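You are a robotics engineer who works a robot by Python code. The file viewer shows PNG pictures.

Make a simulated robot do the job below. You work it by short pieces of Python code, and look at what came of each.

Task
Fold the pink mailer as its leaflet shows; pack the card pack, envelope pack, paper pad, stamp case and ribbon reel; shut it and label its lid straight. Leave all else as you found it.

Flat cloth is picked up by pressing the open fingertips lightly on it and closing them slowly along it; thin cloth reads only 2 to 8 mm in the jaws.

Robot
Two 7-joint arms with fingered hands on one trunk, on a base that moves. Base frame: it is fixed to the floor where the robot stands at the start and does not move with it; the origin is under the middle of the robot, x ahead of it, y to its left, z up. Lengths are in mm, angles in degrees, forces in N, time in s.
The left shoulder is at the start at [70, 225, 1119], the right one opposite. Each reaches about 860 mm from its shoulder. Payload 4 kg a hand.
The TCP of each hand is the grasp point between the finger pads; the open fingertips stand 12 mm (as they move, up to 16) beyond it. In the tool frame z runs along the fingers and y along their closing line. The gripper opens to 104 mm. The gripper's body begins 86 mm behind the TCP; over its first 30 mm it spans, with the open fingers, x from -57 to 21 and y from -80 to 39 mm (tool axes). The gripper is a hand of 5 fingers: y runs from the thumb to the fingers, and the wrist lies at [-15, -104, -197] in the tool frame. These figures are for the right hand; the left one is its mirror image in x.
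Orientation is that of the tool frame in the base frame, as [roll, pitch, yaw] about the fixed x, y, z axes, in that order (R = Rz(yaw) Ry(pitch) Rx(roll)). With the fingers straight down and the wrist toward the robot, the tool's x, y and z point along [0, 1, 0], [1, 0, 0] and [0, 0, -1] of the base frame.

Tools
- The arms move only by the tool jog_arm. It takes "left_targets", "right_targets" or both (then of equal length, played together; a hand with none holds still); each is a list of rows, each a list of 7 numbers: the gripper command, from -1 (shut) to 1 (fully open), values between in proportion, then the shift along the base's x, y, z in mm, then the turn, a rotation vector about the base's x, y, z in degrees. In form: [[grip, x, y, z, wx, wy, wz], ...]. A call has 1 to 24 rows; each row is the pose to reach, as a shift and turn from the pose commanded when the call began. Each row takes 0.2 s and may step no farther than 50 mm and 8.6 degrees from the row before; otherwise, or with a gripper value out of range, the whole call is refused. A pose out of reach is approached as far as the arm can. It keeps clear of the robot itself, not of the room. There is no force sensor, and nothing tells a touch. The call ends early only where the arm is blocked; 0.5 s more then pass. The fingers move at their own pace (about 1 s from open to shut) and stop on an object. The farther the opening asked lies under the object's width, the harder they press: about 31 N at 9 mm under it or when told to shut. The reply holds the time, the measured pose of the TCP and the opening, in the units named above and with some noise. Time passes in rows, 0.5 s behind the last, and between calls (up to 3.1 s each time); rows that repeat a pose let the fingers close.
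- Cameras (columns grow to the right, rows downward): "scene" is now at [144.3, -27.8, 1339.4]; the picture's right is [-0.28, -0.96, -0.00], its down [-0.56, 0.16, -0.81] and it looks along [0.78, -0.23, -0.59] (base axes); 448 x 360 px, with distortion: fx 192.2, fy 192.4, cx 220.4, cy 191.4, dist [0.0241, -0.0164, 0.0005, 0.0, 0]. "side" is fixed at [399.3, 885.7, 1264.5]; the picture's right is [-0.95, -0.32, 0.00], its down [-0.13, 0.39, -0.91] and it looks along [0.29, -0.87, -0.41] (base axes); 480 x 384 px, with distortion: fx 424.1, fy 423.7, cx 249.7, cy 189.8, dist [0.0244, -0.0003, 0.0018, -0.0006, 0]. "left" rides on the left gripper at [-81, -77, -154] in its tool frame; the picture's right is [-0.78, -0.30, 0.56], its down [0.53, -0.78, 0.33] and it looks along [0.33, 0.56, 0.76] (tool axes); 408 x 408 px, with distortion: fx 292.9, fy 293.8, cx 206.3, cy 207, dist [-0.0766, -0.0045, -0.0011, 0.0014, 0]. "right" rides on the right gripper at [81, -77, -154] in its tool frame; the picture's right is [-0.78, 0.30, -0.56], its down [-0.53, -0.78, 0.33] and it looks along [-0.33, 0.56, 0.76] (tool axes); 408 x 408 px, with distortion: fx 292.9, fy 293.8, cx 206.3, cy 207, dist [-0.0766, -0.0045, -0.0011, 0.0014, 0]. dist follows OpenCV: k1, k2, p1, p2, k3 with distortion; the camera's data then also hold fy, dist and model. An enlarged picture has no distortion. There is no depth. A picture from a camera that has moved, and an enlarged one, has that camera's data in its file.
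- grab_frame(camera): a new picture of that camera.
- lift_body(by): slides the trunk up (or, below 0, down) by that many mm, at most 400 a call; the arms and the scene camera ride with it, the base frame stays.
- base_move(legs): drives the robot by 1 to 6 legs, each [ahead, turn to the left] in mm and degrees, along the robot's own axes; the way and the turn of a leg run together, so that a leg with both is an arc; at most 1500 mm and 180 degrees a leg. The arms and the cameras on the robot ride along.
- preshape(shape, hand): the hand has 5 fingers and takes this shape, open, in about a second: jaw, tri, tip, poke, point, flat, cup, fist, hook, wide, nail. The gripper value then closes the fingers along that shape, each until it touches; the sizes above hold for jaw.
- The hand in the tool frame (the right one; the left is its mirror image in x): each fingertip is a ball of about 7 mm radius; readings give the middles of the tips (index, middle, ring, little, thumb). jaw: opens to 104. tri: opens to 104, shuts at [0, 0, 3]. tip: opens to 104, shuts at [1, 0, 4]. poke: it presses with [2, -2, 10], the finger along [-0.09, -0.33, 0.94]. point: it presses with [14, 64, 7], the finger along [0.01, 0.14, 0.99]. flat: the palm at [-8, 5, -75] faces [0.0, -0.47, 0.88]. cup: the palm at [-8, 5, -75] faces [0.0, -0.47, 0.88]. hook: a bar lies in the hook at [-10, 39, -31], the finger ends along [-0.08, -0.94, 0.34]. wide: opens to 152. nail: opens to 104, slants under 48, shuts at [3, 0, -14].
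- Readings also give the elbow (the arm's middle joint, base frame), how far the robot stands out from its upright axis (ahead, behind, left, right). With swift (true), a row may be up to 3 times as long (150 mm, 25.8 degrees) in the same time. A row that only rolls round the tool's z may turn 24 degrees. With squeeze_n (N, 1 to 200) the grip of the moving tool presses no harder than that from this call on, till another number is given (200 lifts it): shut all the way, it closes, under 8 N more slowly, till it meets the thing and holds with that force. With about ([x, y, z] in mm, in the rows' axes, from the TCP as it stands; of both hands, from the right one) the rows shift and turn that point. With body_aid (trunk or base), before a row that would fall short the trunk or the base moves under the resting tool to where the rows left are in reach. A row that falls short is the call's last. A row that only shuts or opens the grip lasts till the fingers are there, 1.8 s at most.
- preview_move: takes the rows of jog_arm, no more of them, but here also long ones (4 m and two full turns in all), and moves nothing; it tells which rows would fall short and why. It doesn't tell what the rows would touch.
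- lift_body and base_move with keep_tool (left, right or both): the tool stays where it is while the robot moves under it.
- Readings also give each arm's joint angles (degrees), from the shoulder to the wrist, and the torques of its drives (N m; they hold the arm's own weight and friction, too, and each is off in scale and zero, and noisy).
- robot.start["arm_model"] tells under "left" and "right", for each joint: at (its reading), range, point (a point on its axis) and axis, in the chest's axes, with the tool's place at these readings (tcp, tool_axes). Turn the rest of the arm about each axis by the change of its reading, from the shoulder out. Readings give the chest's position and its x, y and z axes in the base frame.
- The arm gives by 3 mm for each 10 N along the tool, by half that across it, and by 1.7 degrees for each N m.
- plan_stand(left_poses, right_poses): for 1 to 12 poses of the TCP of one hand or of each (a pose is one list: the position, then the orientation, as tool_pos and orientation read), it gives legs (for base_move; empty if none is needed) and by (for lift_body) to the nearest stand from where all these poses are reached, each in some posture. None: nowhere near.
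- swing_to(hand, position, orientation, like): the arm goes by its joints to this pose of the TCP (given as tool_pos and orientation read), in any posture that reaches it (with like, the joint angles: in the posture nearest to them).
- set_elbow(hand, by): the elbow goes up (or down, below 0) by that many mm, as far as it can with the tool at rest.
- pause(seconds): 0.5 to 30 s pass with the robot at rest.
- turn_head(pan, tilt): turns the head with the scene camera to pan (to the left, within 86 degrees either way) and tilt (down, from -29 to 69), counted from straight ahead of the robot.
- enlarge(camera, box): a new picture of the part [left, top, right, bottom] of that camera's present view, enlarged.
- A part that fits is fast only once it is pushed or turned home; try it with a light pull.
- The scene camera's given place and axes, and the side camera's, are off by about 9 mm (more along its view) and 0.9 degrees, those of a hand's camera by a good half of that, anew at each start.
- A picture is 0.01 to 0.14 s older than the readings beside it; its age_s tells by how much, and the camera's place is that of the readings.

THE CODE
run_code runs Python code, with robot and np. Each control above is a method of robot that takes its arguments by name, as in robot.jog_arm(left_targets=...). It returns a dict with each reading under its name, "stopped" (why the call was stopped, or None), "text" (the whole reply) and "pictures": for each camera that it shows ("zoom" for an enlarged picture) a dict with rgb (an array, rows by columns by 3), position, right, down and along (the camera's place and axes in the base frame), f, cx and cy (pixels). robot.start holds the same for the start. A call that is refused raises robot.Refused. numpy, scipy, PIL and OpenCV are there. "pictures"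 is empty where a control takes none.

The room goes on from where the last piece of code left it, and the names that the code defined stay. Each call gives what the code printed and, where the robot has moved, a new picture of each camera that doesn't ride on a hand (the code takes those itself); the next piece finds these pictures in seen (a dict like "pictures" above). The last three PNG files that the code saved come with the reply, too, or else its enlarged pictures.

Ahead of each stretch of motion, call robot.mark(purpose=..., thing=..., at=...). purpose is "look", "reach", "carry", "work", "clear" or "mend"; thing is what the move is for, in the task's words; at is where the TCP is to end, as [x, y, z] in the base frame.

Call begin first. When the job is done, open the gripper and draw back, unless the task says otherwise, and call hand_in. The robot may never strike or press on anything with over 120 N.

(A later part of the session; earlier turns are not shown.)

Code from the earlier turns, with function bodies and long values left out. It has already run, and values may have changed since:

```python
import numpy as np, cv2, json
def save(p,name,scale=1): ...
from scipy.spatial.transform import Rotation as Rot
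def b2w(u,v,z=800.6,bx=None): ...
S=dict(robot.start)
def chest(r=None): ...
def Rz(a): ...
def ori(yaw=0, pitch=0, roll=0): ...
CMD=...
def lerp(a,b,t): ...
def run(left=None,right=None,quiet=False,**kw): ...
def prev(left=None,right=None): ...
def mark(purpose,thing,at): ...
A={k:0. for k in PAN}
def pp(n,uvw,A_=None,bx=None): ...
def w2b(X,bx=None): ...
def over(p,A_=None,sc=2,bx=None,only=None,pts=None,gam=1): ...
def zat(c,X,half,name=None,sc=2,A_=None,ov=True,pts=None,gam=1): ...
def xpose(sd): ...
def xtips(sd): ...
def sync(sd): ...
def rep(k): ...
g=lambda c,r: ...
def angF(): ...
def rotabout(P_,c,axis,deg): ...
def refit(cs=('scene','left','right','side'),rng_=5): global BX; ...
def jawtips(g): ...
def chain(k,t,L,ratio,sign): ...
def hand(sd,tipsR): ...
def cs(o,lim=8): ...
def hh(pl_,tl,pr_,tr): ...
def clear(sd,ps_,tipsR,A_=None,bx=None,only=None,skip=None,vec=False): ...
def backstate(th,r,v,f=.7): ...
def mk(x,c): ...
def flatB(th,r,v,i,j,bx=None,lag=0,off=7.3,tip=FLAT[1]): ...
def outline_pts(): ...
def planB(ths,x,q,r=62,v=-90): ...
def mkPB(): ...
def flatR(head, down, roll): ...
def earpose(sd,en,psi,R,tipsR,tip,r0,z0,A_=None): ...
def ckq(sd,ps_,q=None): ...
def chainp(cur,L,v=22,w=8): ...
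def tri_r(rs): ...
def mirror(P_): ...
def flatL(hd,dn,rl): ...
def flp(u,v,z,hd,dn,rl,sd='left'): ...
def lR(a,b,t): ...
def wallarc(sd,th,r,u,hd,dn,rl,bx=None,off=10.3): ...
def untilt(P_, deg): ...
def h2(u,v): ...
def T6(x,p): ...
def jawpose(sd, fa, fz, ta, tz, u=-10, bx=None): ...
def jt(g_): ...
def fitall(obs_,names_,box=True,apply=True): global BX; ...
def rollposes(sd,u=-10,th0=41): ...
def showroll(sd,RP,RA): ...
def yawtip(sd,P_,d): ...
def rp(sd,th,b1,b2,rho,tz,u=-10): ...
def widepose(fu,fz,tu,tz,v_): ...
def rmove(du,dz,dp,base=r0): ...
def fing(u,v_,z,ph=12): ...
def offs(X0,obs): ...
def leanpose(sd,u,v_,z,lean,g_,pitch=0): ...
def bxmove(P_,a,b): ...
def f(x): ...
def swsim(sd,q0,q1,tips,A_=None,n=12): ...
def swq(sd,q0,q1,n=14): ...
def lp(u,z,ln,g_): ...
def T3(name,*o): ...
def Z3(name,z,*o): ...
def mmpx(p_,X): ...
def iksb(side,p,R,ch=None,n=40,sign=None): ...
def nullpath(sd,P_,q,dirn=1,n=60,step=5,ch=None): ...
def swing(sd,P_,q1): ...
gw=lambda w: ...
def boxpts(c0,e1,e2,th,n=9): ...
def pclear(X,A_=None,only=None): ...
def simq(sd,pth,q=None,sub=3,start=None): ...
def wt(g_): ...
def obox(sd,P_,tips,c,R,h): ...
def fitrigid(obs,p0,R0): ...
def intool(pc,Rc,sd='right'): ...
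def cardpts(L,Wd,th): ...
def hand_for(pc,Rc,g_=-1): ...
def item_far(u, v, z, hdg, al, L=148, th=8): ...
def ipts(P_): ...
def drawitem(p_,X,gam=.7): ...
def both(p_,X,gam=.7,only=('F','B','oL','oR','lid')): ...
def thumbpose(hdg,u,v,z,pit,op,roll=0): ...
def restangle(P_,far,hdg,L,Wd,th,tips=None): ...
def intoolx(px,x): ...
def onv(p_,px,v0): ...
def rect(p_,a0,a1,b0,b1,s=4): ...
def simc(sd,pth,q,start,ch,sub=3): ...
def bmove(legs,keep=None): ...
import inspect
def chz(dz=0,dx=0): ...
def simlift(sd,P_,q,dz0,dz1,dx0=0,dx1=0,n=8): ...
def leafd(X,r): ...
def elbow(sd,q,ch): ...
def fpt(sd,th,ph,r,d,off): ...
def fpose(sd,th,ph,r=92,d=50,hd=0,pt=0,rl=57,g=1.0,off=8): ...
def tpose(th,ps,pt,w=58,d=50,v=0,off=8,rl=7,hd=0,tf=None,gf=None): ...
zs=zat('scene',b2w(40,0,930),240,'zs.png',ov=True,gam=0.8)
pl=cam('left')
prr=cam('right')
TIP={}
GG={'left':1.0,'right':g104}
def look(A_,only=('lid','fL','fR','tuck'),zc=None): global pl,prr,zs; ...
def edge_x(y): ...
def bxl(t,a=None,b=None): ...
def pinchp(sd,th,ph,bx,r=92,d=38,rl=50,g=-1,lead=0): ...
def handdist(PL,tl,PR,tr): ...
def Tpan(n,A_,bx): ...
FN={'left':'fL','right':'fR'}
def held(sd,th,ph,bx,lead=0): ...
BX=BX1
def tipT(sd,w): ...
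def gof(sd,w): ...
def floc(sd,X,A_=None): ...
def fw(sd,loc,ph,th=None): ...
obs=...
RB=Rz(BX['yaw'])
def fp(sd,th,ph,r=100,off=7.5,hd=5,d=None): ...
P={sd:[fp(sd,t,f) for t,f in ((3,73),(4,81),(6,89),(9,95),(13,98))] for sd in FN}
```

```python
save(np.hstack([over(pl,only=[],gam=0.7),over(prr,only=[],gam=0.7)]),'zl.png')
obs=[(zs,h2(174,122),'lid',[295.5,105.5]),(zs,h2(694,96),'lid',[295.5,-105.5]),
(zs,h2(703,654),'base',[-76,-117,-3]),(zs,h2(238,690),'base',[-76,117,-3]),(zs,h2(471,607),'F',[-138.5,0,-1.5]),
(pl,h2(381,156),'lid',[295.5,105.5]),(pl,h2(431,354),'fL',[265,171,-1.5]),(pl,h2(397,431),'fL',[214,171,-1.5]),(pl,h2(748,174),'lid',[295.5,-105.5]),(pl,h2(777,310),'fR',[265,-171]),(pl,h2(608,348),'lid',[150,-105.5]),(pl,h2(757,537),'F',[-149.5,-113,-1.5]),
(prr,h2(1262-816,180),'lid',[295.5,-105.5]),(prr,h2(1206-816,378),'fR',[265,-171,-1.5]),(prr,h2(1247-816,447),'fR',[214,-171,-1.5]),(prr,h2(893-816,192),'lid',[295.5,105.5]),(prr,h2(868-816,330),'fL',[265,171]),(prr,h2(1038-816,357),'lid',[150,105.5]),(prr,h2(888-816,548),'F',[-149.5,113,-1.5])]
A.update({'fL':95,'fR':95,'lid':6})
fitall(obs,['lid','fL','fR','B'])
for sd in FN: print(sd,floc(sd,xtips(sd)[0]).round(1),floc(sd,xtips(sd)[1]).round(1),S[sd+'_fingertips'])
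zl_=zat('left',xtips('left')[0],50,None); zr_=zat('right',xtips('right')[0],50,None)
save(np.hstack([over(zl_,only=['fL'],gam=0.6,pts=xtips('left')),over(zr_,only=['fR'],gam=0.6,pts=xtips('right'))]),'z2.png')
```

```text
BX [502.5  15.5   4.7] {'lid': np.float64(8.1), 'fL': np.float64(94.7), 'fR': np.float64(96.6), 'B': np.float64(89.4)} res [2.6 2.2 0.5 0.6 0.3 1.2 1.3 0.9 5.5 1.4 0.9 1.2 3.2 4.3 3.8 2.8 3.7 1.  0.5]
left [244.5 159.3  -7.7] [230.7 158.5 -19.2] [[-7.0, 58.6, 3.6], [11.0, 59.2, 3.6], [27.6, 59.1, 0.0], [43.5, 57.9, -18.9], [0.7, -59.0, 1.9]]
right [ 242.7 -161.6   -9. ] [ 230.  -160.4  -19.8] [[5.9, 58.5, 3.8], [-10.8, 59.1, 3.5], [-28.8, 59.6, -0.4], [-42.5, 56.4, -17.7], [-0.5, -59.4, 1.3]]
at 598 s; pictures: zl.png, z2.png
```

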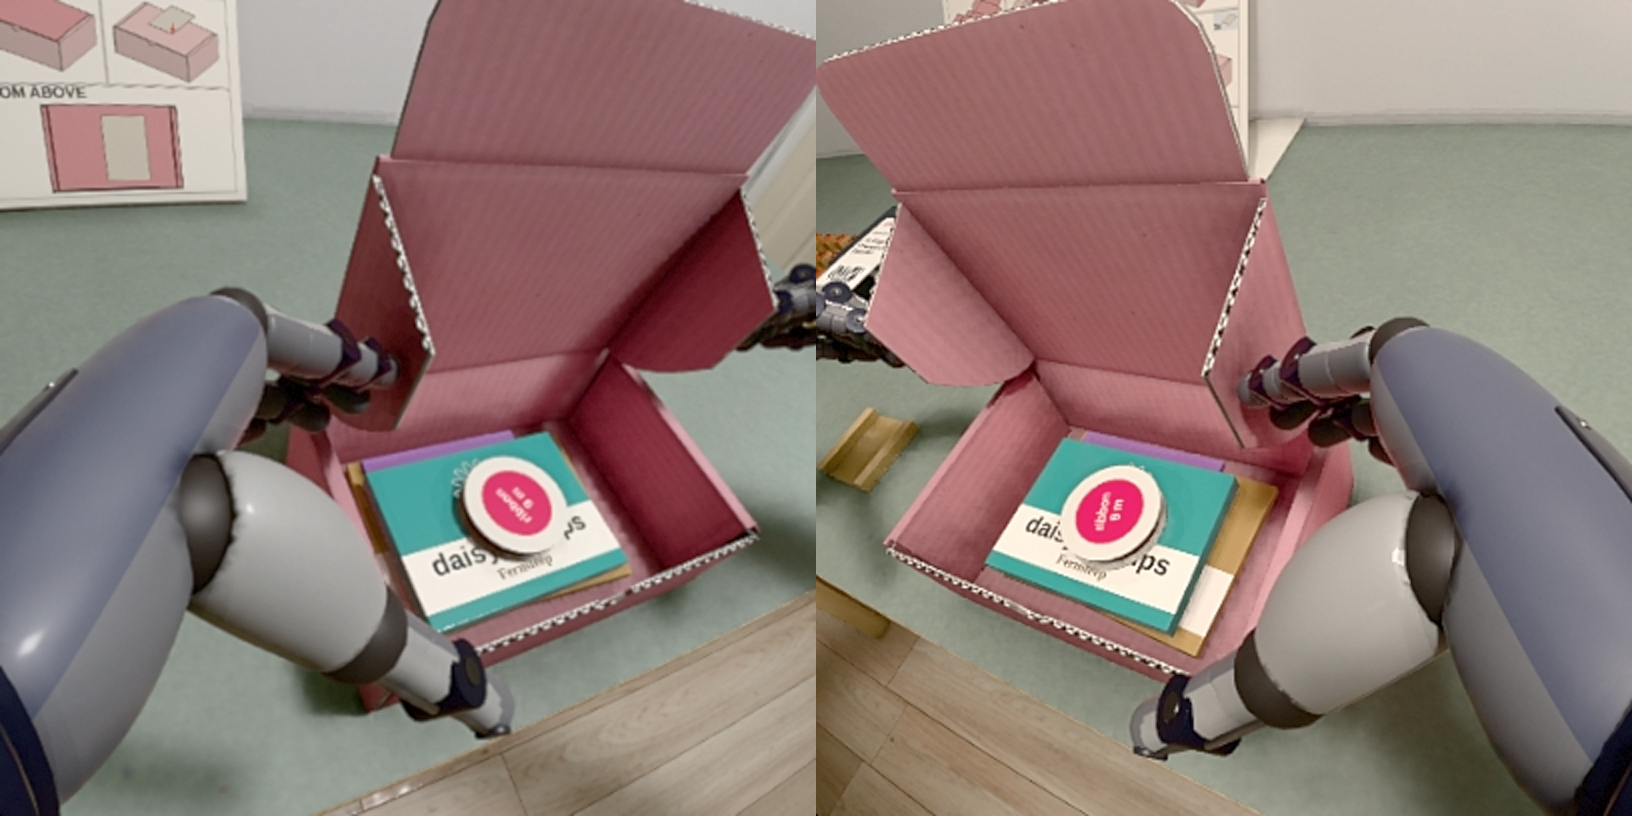

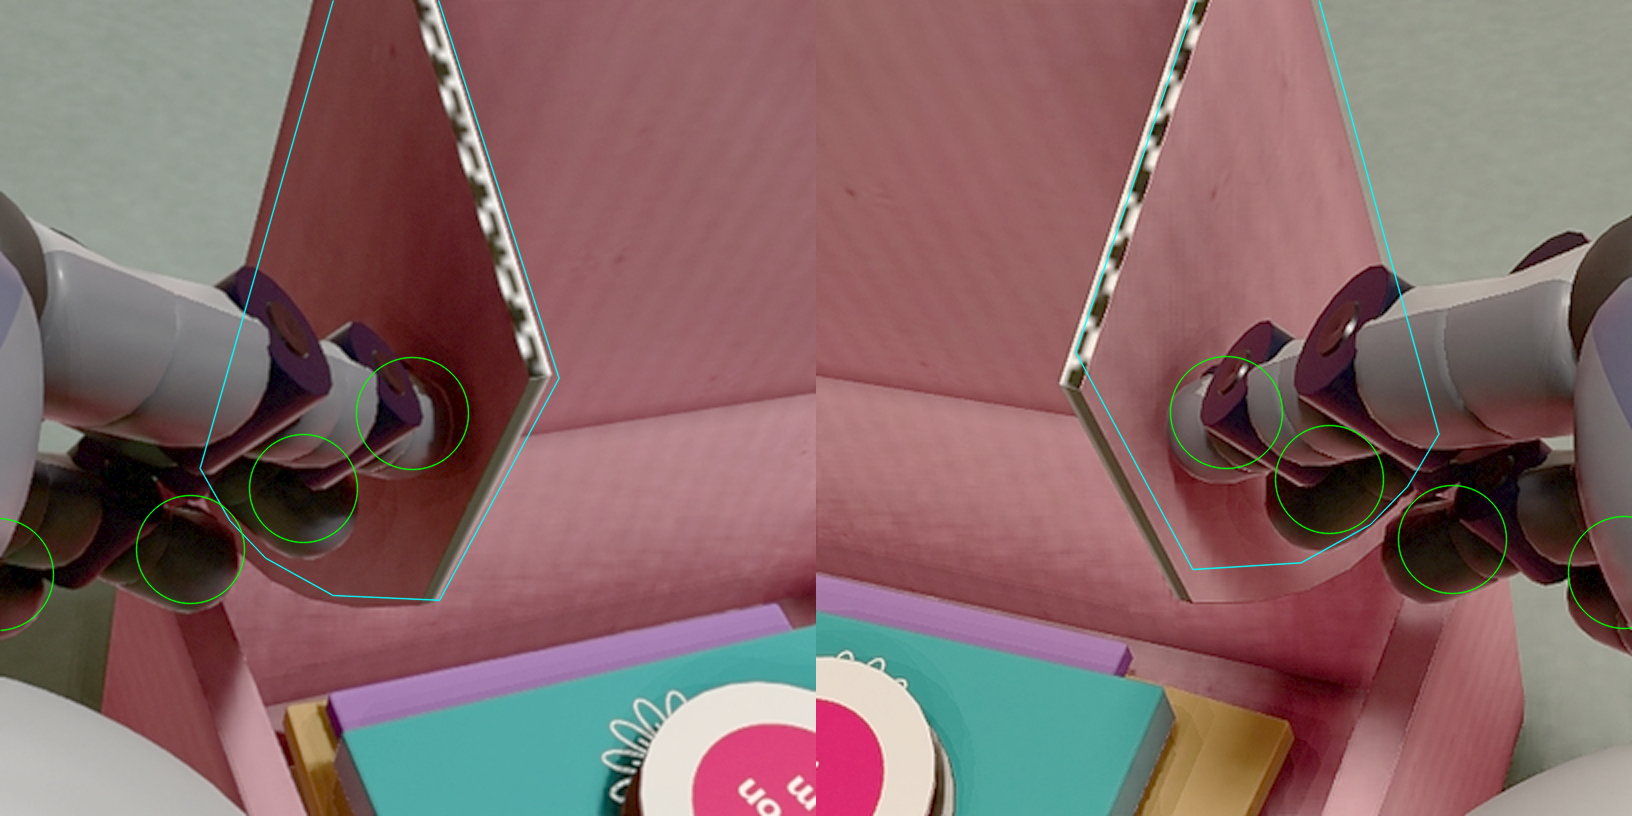

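```python
sync('left'); sync('right'); RB=Rz(BX['yaw'])
def hinge(): return pp('lid',[150,0,-1.5]), RB@np.array([0,-1.,0])
def swingtip(sd,dth,cur=None,X0=None):
    c,ax=hinge(); cur=cur or CMD[sd]; X0=xtips(sd)[0] if X0 is None else X0
    X=c+Rot.from_rotvec(ax*np.radians(dth)).apply(X0-c)
    return [cur[0]+X-X0,cur[1],cur[2]]
print(w2b(swingtip('left',30)[0])-w2b(CMD['left'][0]))
P={sd:[swingtip(sd,t) for t in (3,7,12,18)] for sd in FN}
mark('work','pink mailer lid',swingtip('right',38)[0])
if prev(left=P['left'],right=P['right']): run(left=P['left'],right=P['right'])
A['lid']+=18
look(None,only=('lid','fL','fR','tuck','F','sL','sR'))
zl_=zat('left',xtips('left')[0],60,None); zr_=zat('right',xtips('right')[0],60,None)
save(np.hstack([over(zl_,only=['fL'],gam=0.6),over(zr_,only=['fR'],gam=0.6)]),'z2.png')
```

```text
[-34.55   0.   -44.57]
every row is in reach
left t 599.7 pos [417.5  126.74 936.15] err(box) [-3.78 -1.77  0.31] rot err [-0.02  0.09 -0.17] gap 104.0 q [  6.  58. -15. 137.  59. -48.  68.]
right t 599.7 pos [ 441.02 -108.49  936.29] err(box) [ 1.92 -0.27  2.24] rot err [ 0.08 -0.03  0.35] gap 97.6 q [ 31.  63. -40. 128.  73. -40.  57.]
at 603 s; pictures: scene, side, zl.png, zs.png, z2.png
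```

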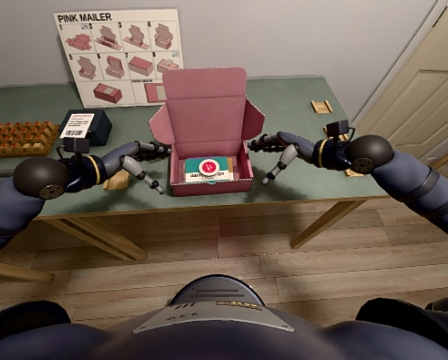

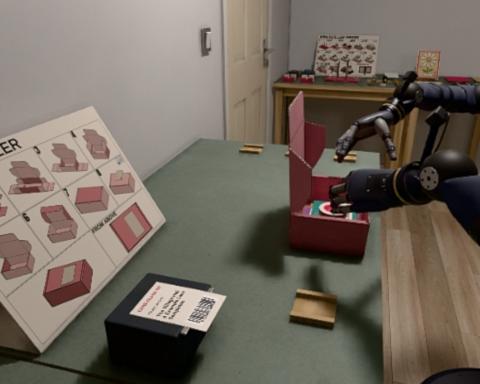

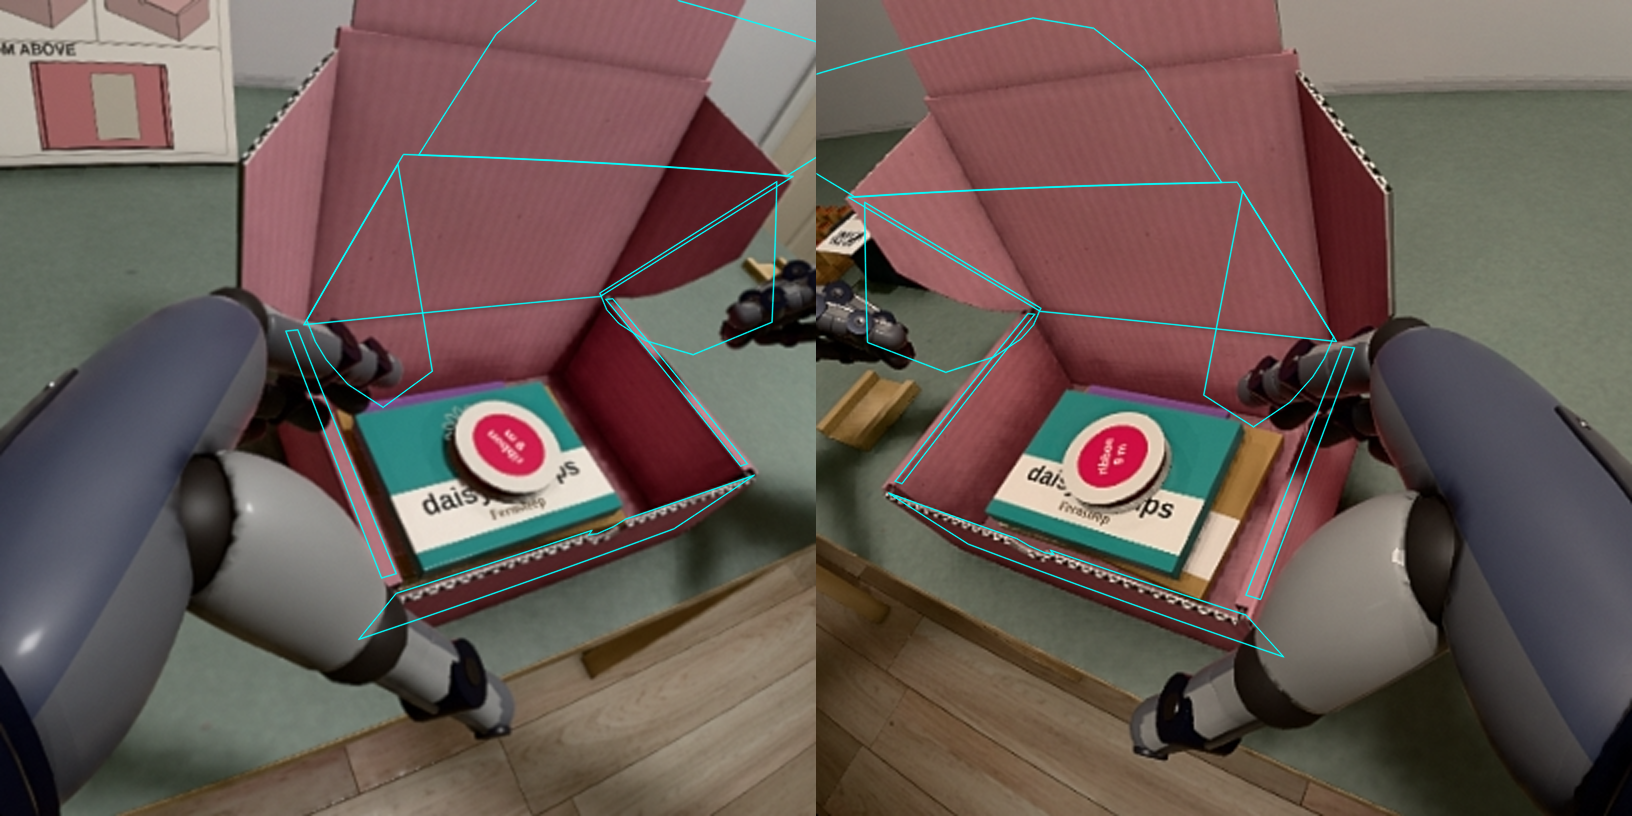

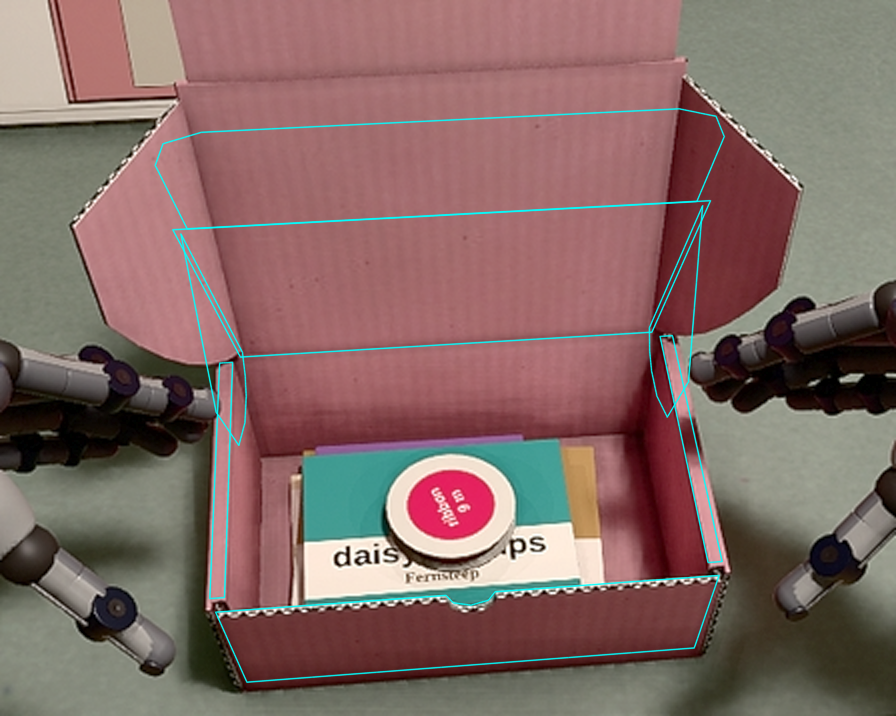

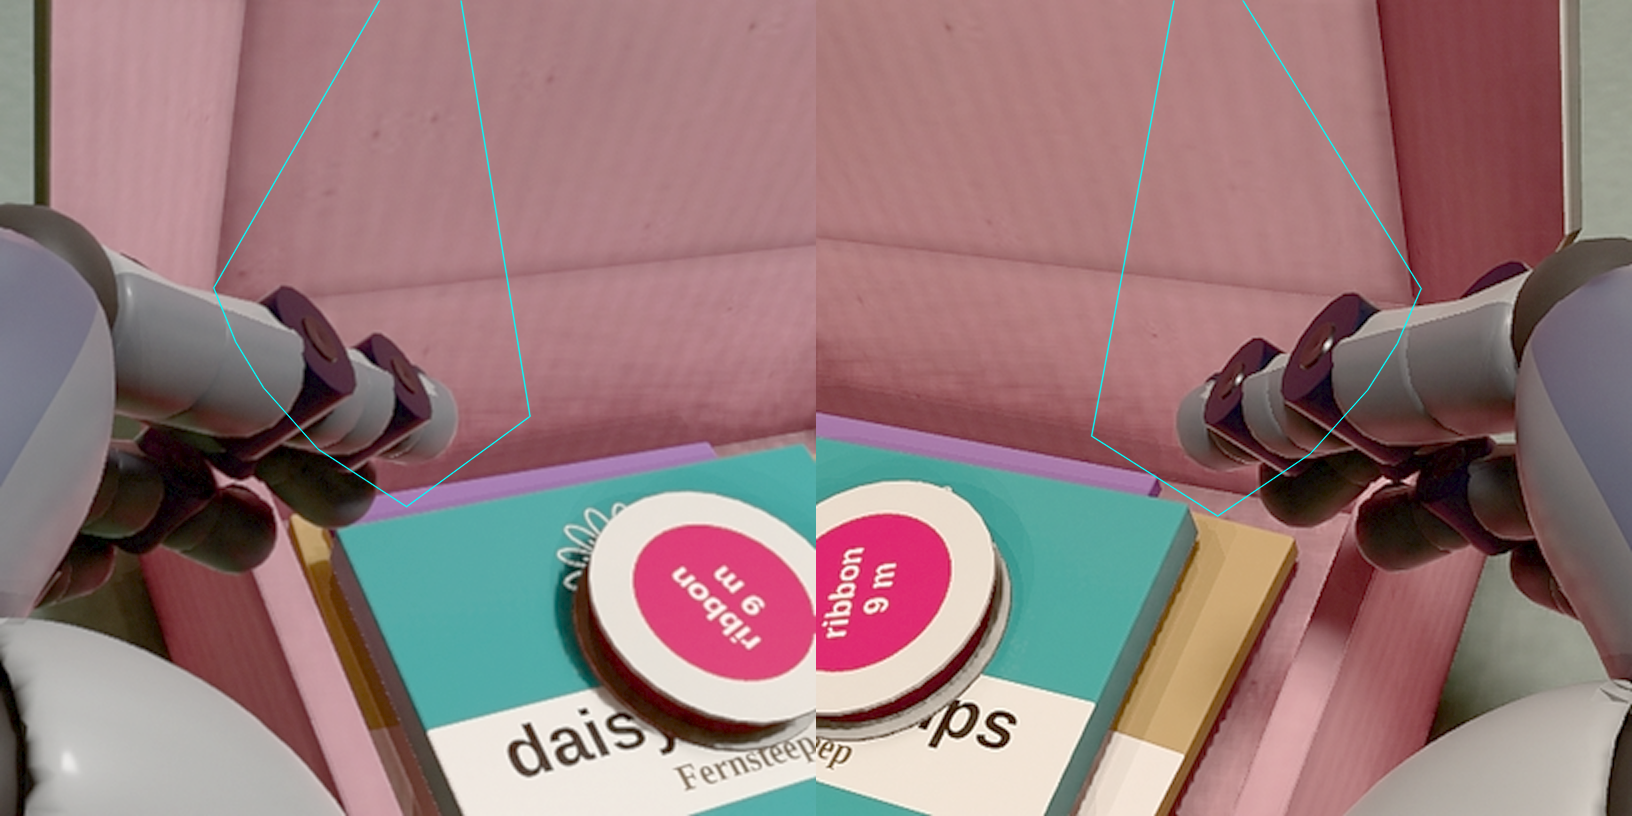

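```python
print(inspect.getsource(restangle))
obs=[(zs,h2(174,84),'lid',[295.5,105.5]),(zs,h2(687,59),'lid',[295.5,-105.5]),(zs,h2(74,226),'fL',[265,171]),(zs,h2(799,189),'fR',[265,-171]),(zs,h2(105,322),'fL',[214,171]),(zs,h2(780,287),'fR',[214,-171]),
(zs,h2(703,654),'base',[-76,-117,-3]),(zs,h2(238,690),'base',[-76,117,-3]),(zs,h2(471,607),'F',[-138.5,0,-1.5]),
(pl,h2(341,28),'lid',[295.5,105.5]),(pl,h2(245,163),'fL',[265,171]),(pl,h2(710,81),'lid',[295.5,-105.5]),(pl,h2(792,180),'fR',[265,-171]),(pl,h2(602,294),'lid',[150,-105.5]),(pl,h2(757,477),'F',[-149.5,-113,-1.5]),(pl,h2(398,599),'F',[-149.5,113,-1.5]),
(prr,h2(1293-816,51),'lid',[295.5,-105.5]),(prr,h2(1387-816,191),'fR',[265,-171]),(prr,h2(926-816,98),'lid',[295.5,105.5]),(prr,h2(847-816,198),'fL',[265,171]),(prr,h2(1038-816,310),'lid',[150,105.5]),(prr,h2(888-816,497),'F',[-149.5,113,-1.5]),(prr,h2(1240-816,620),'F',[-149.5,-113,-1.5])]
A.update({'fL':47,'fR':47,'lid':-3})
fitall(obs,['lid','fL','fR','B','F'])
import os,glob
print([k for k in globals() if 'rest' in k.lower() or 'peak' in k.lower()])
```

```text
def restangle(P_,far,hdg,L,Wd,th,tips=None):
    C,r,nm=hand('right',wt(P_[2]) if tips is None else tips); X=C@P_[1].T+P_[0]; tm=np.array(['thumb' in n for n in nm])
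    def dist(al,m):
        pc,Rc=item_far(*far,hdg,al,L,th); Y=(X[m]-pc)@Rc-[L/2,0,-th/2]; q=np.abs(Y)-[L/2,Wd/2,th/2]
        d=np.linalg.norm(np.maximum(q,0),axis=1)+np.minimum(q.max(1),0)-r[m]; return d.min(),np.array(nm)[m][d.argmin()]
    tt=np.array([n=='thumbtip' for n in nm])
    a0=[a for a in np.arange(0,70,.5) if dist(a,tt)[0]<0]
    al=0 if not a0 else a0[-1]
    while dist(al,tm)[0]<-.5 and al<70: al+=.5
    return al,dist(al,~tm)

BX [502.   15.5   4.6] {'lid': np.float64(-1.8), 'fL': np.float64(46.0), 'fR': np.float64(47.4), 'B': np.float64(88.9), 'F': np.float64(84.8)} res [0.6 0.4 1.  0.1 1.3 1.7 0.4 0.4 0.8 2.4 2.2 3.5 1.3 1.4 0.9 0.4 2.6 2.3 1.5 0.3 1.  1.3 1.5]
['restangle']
at 603 s; pictures: none, as the robot has not moved
```

```python
sync('left'); sync('right'); RB=Rz(BX['yaw'])
def tuckpinch(th,ps,lead=0,v=25,d=42,g=-1):
    X=pp('tuck',[295.5+d,v,-1.5],{'lid':th,'tuck':ps})
    Rf,_=Tpan('tuck',{'lid':th,'tuck':ps+lead},BX)
    y=-Rf[:,2]; z=-Rf[:,0]; R=np.c_[np.cross(y,z),y,z]
    R=R@Rot.from_rotvec([0,0,np.radians(5.5)]).as_matrix()
    return [X,R,g]
TP=tuckpinch(A['lid'],0); print(np.round(RB.T@TP[1],2), w2b(TP[0]))
def corner(sd,th,ph,w=40,rt=104,d=40,off=7.5,hd=28,rl=50,dth=None):
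    sg=1 if sd=='right' else -1
    c,ax=hinge(); Rl=Rot.from_rotvec(ax*np.radians(th if dth is None else dth)).as_matrix()
    R=Rl@RB@ori(sg*hd,0,sg*rl); t=tipT(sd,w)[4]
    return [fpt(sd,th,ph,rt,d,off)-R@t,R,gof(sd,w)]
def lloc(X,A_=None):
    Rw,tw=Tpan('lid',A_ or {},BX); return (X-tw)@Rw
for sd in FN:
    P_=corner(sd,0,96); print(sd,lloc(tipT(sd,40)@P_[1].T+P_[0],{'lid':0}).round(1).tolist())
gl=lambda w:w/52-1
def show(sd,pth,A_=None,q=None,start=None,thr=15,skip=None,step=1):
    o=simq(sd,pth,q=q,start=start)
    for i,(P_,(ok,q)) in enumerate(zip(pth,o)):
        if i%step and i!=len(pth)-1: continue
        w=52*(P_[2]+1) if sd=='left' else 76*(P_[2]+1)
        d=clear(sd,P_,jt(min(max(w,3),104)/52-1),A_[i] if isinstance(A_,list) else A_,skip=skip)
        print(sd[0],ok,q.round().astype(int),w2b(P_[0]).round().astype(int),elbow(sd,q,chest()).round().astype(int),{k:(round(v[0]),v[1]) for k,v in d.items() if v[0]<thr})
    return o[-1][1]
LW1=[b2w(-55,150,1005),RB@ori(-5,0,-36),gl(100)]
LW2=[b2w(40,165,1062),RB@ori(-5,0,-16),gl(85)]
LW3=[TP[0]+RB@np.array([0,100,4.]),RB@ori(-5,-3,-6),gl(60)]
pl_=chainp(CMD['left'],[LW1,LW2,LW3,[TP[0],TP[1],gl(30)]],v=36,w=7)
q=show('left',pl_)
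fold=[tuckpinch(A['lid'],p_,lead=10*min(1,p_/40)) for p_ in np.linspace(0,84,15)[1:]]
q2=show('left',fold,[{'tuck':p_} for p_ in np.linspace(0,84,15)[1:]],q=q,start=TP,step=2)
CR0=corner('right',A['lid']+1,47,off=20)
RW1=[CMD['right'][0]+RB@np.array([15,-55,15.]),lerp(CMD['right'],CR0,.2)[1],gw(95)]
RW2=[CR0[0]+RB@np.array([-12,-52,-5.]),lerp(CMD['right'],CR0,.8)[1],gw(55)]
pr=chainp(CMD['right'],[RW1,RW2,CR0],v=22,w=7)
qr=show('right',pr)
```

```text
[[ 0.1   0.99 -0.05]
 [ 1.   -0.1   0.  ]
 [-0.   -0.05 -1.  ]] [ 85.28  25.   261.25]
left [[258.8, 80.4, -7.1], [245.7, 89.8, -12.3], [235.8, 101.3, -19.8], [234.0, 119.7, -29.7], [254.0, 110.3, 39.2]]
right [[258.8, -80.4, -7.1], [245.7, -89.8, -12.3], [235.8, -101.3, -19.8], [234.0, -119.7, -29.7], [254.0, -110.3, 39.2]]
l True [ 13  61 -15 138  61 -56  69] [-68 129 156] [128 510 982] {}
l True [ 22  62 -16 138  65 -63  69] [-61 139 179] [149 512 997] {}
l True [ 31  62 -18 137  68 -71  69] [-55 150 202] [ 171  512 1010] {}
l True [ 42  57 -23 133  68 -79  66] [-31 154 216] [ 207  498 1015] {'fL': (11, 'middletip')}
l True [ 50  54 -28 127  67 -86  64] [ -7 157 230] [ 239  484 1024] {}
l True [ 58  50 -32 122  65 -92  60] [ 16 161 245] [ 267  469 1037] {}
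l True [ 64  46 -35 116  63 -96  56] [ 40 165 259] [ 291  454 1053] {}
l True [  71   40  -41  109   60 -100   54] [ 63 145 262] [ 322  425 1067] {}
l True [  76   34  -46  102   56 -103   51] [ 85 125 265] [ 348  394 1084] {}
l True [  78   28  -50  100   54 -104   53] [ 85  92 264] [ 363  367 1089] {}
l True [  80   23  -53   97   51 -105   55] [ 85  58 263] [ 376  338 1096] {}
l True [  81   18  -55   93   49 -106   56] [ 85  25 261] [ 387  308 1104] {'tuck': (13, 'indextip')}
l True [  80   20  -57  101   44 -104   60] [ 81  25 261] [ 383  320 1097] {'tuck': (-1, 'indextip')}
l True [  78   23  -63  113   30 -102   66] [ 72  25 260] [ 374  338 1084] {'tuck': (-1, 'indextip')}
l True [  76   26  -71  122   12 -100   71] [ 64  25 257] [ 366  351 1071] {'tuck': (0, 'indextip')}
l True [ 73  28 -80 127  -9 -99  76] [ 57  25 252] [ 359  358 1056] {'tuck': (0, 'indextip')}
l True [ 71  28 -89 127 -27 -99  80] [ 50  25 246] [ 354  361 1042] {'tuck': (0, 'indextip')}
l True [  69   28  -97  123  -45 -100   85] [ 46  25 238] [ 349  360 1029] {'tuck': (0, 'indextip')}
l True [  67   27 -104  116  -60 -101   90] [ 43  25 230] [ 347  355 1017] {'tuck': (0, 'indextip')}
l True [  66   26 -106  112  -67 -102   93] [ 42  25 226] [ 347  350 1012] {'tuck': (0, 'indextip')}
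r True [ 32  65 -40 125  83 -39  48] [ -66 -137  138] [ 155 -520 1022] {}
r True [ 32  67 -38 122  91 -40  40] [ -61 -155  143] [ 152 -524 1029] {}
r True [ 32  68 -36 118  99 -43  32] [ -56 -174  148] [ 150 -526 1034] {}
r True [ 36  63 -37 113 101 -48  29] [ -36 -176  152] [ 169 -515 1022] {'fR': (13, 'indextip')}
r True [ 40  60 -37 107 103 -52  25] [ -17 -179  157] [ 189 -504 1014] {'fR': (2, 'indextip')}
r True [ 43  56 -38 102 104 -57  22] [   2 -181  161] [ 209 -492 1008] {'fR': (8, 'indextip')}
r True [ 47  52 -38  95 105 -61  18] [  22 -184  165] [ 229 -478 1006] {}
r True [ 50  48 -39  89 106 -65  15] [  41 -187  169] [ 250 -464 1007] {}
r True [ 54  45 -40  82 107 -69  11] [  60 -189  173] [ 270 -449 1010] {}
r True [ 58  41 -41  74 107 -72   7] [  80 -192  177] [ 290 -433 1016] {}
r True [ 59  39 -42  73 107 -73   7] [  84 -174  179] [ 300 -422 1017] {}
r True [ 60  36 -43  71 106 -73   7] [  88 -157  180] [ 310 -411 1018] {}
r True [ 62  34 -43  70 106 -74   7] [  92 -140  182] [ 319 -399 1020] {'fR': (12, 'thumbtip')}
at 605 s; pictures: none, as the robot has not moved
```

```python
RW1=[CMD['right'][0]+RB@np.array([12,-72,15.]),lerp(CMD['right'],CR0,.15)[1],gw(95)]
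RW2=[CR0[0]+RB@np.array([-18,-62,-5.]),lerp(CMD['right'],CR0,.75)[1],gw(55)]
pr=chainp(CMD['right'],[RW1,RW2,CR0],v=26,w=7)
qr=show('right',pr,thr=20)
mark('mend','pink mailer lid tuck',TP[0])
if prev(left=pl_,right=pr): run(left=pl_,right=pr)
look(None,only=('lid','fL','fR','tuck','F'),zc=b2w(50,0,990))
zd=zat('side',TP[0]+[0,0,-30],120,'zd.png',ov=True,gam=0.8)
```

```text
r True [ 31  66 -39 125  84 -39  48] [ -67 -143  138] [ 151 -523 1026] {}
r True [ 31  69 -37 122  94 -39  38] [ -63 -167  143] [ 143 -529 1037] {}
r True [ 30  71 -35 118 102 -41  30] [ -59 -191  148] [ 137 -533 1045] {}
r True [ 35  66 -35 112 104 -47  26] [ -37 -192  153] [ 160 -521 1029] {}
r True [ 39  61 -36 106 105 -53  23] [ -15 -194  158] [ 184 -508 1017] {'fR': (17, 'indextip')}
r True [ 44  56 -37  99 106 -58  19] [   7 -196  163] [ 208 -493 1011] {}
r True [ 48  52 -38  92 107 -63  16] [  30 -198  168] [ 233 -477 1009] {}
r True [ 52  47 -39  84 107 -67  12] [  52 -200  172] [ 257 -460 1010] {}
r True [ 57  43 -40  76 108 -72   7] [  74 -202  177] [ 281 -442 1016] {}
r True [ 58  40 -41  74 107 -72   7] [  80 -181  179] [ 294 -428 1016] {}
r True [ 60  37 -42  72 106 -73   7] [  86 -160  180] [ 307 -414 1018] {}
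r True [ 62  34 -44  70 106 -73   7] [  92 -140  182] [ 319 -399 1020] {'fR': (12, 'thumbtip')}
every row is in reach
left t 608.7 pos [ 586.44   46.46 1063.49] err(box) [ 1.35 -0.9  -0.76] rot err [-0.02  0.16 -0.  ] gap 30.8 q [  83.   19.  -58.   93.   52. -104.   58.]
right t 608.7 pos [ 605.68 -117.93  985.4 ] err(box) [ 0.73 -1.63  0.24] rot err [-0.16  0.17 -0.15] gap 39.0 q [ 62.  34. -44.  70. 106. -74.   7.]
at 609 s; pictures: scene, side, zl.png, zs.png, zd.png
```

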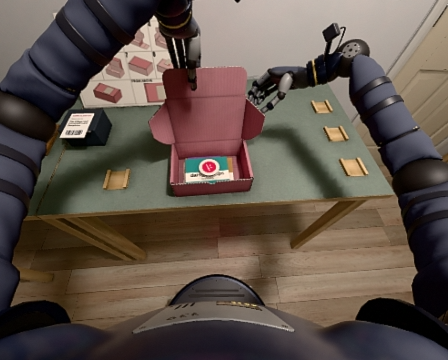

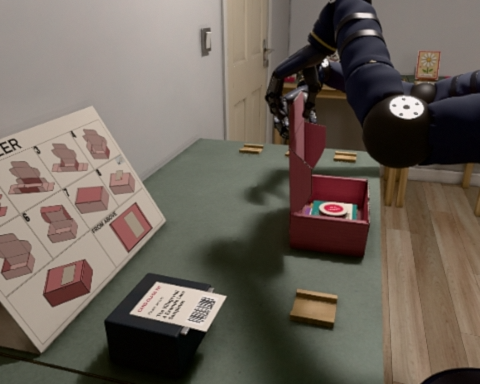

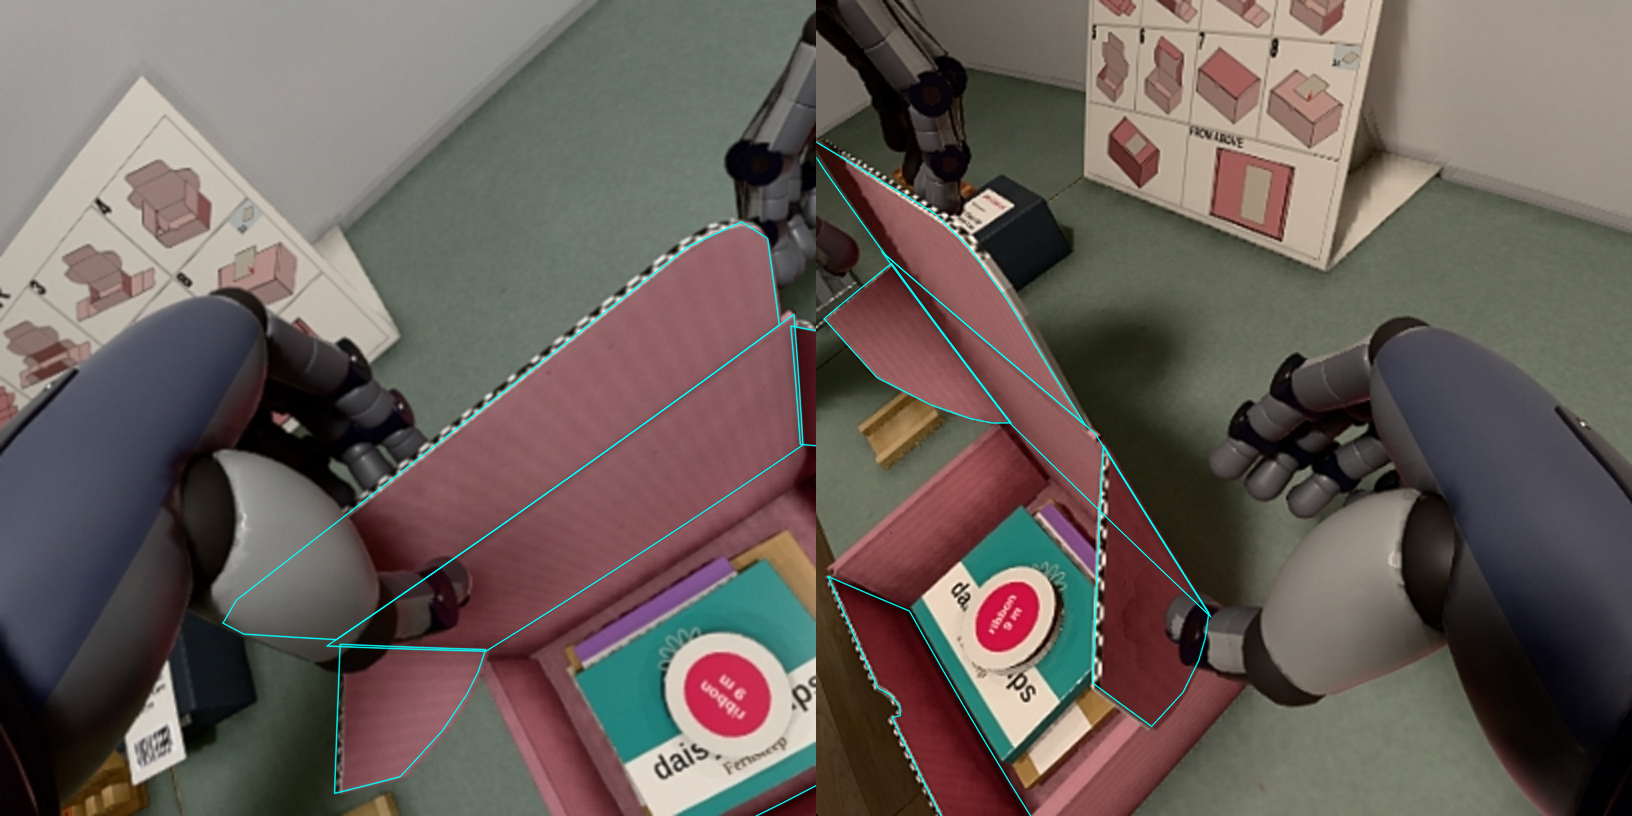

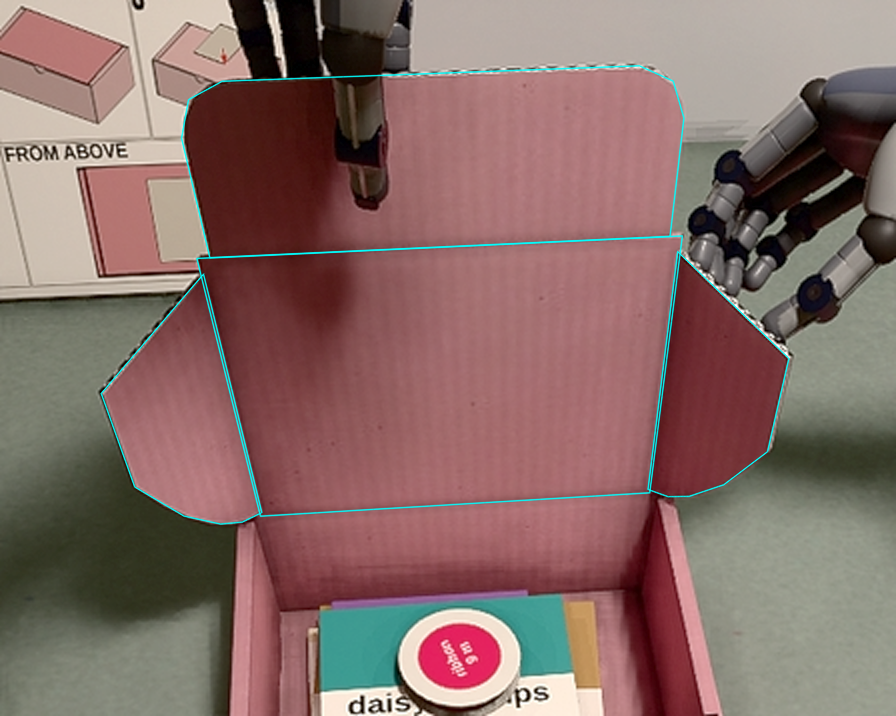

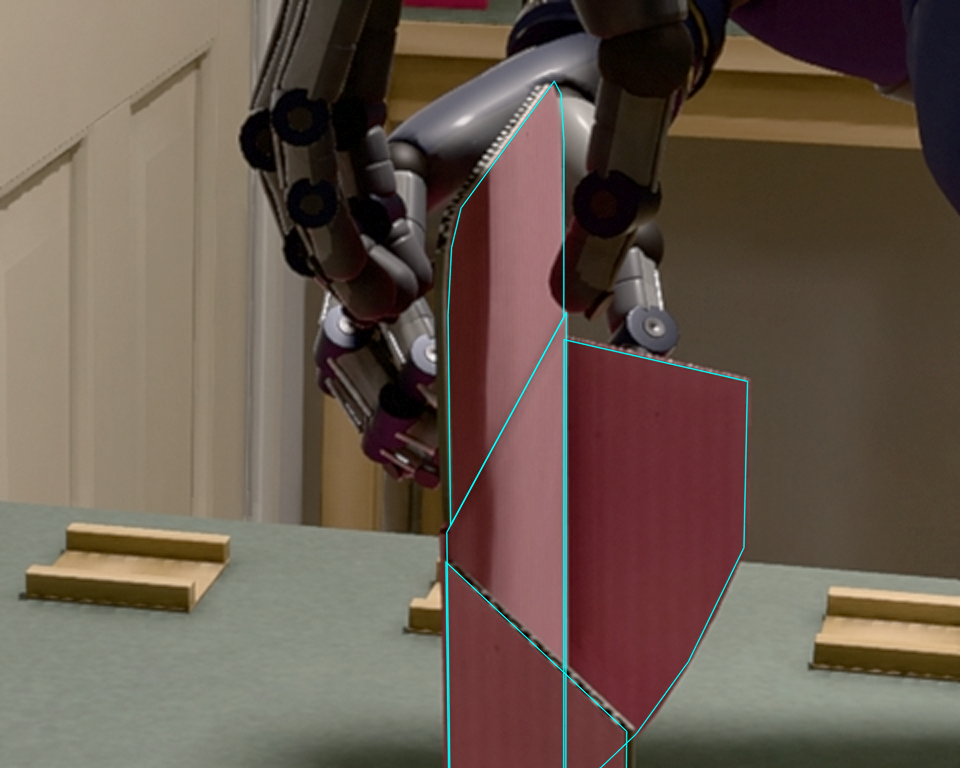

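```python
sync('left')
pf=[TP,TP,TP]+fold
mark('work','pink mailer lid tuck',fold[-1][0])
if prev(left=pf): run(left=pf)
look({'tuck':84},only=('lid','fL','fR','tuck','F'),zc=b2w(50,0,960))
zd=zat('side',b2w(40,0,950),170,'zd.png',A_={'tuck':84},ov=True,gam=0.8)
print(S['left_fingertips'])
```

```text
every row is in reach
left t 612.5 pos [ 537.09   45.2  1031.17] err(box) [-4.35  1.82  2.4 ] rot err [ 0.09  0.1  -0.39] gap 0.0 q [  64.   27. -103.  113.  -69.  -99.   91.]
[[-6.1, 4.6, 3.4], [10.4, 4.2, 1.9], [27.2, 2.8, 0.1], [42.9, 5.2, -11.7], [-0.6, -7.4, 2.2]]
at 613 s; pictures: scene, side, zl.png, zs.png, zd.png
```

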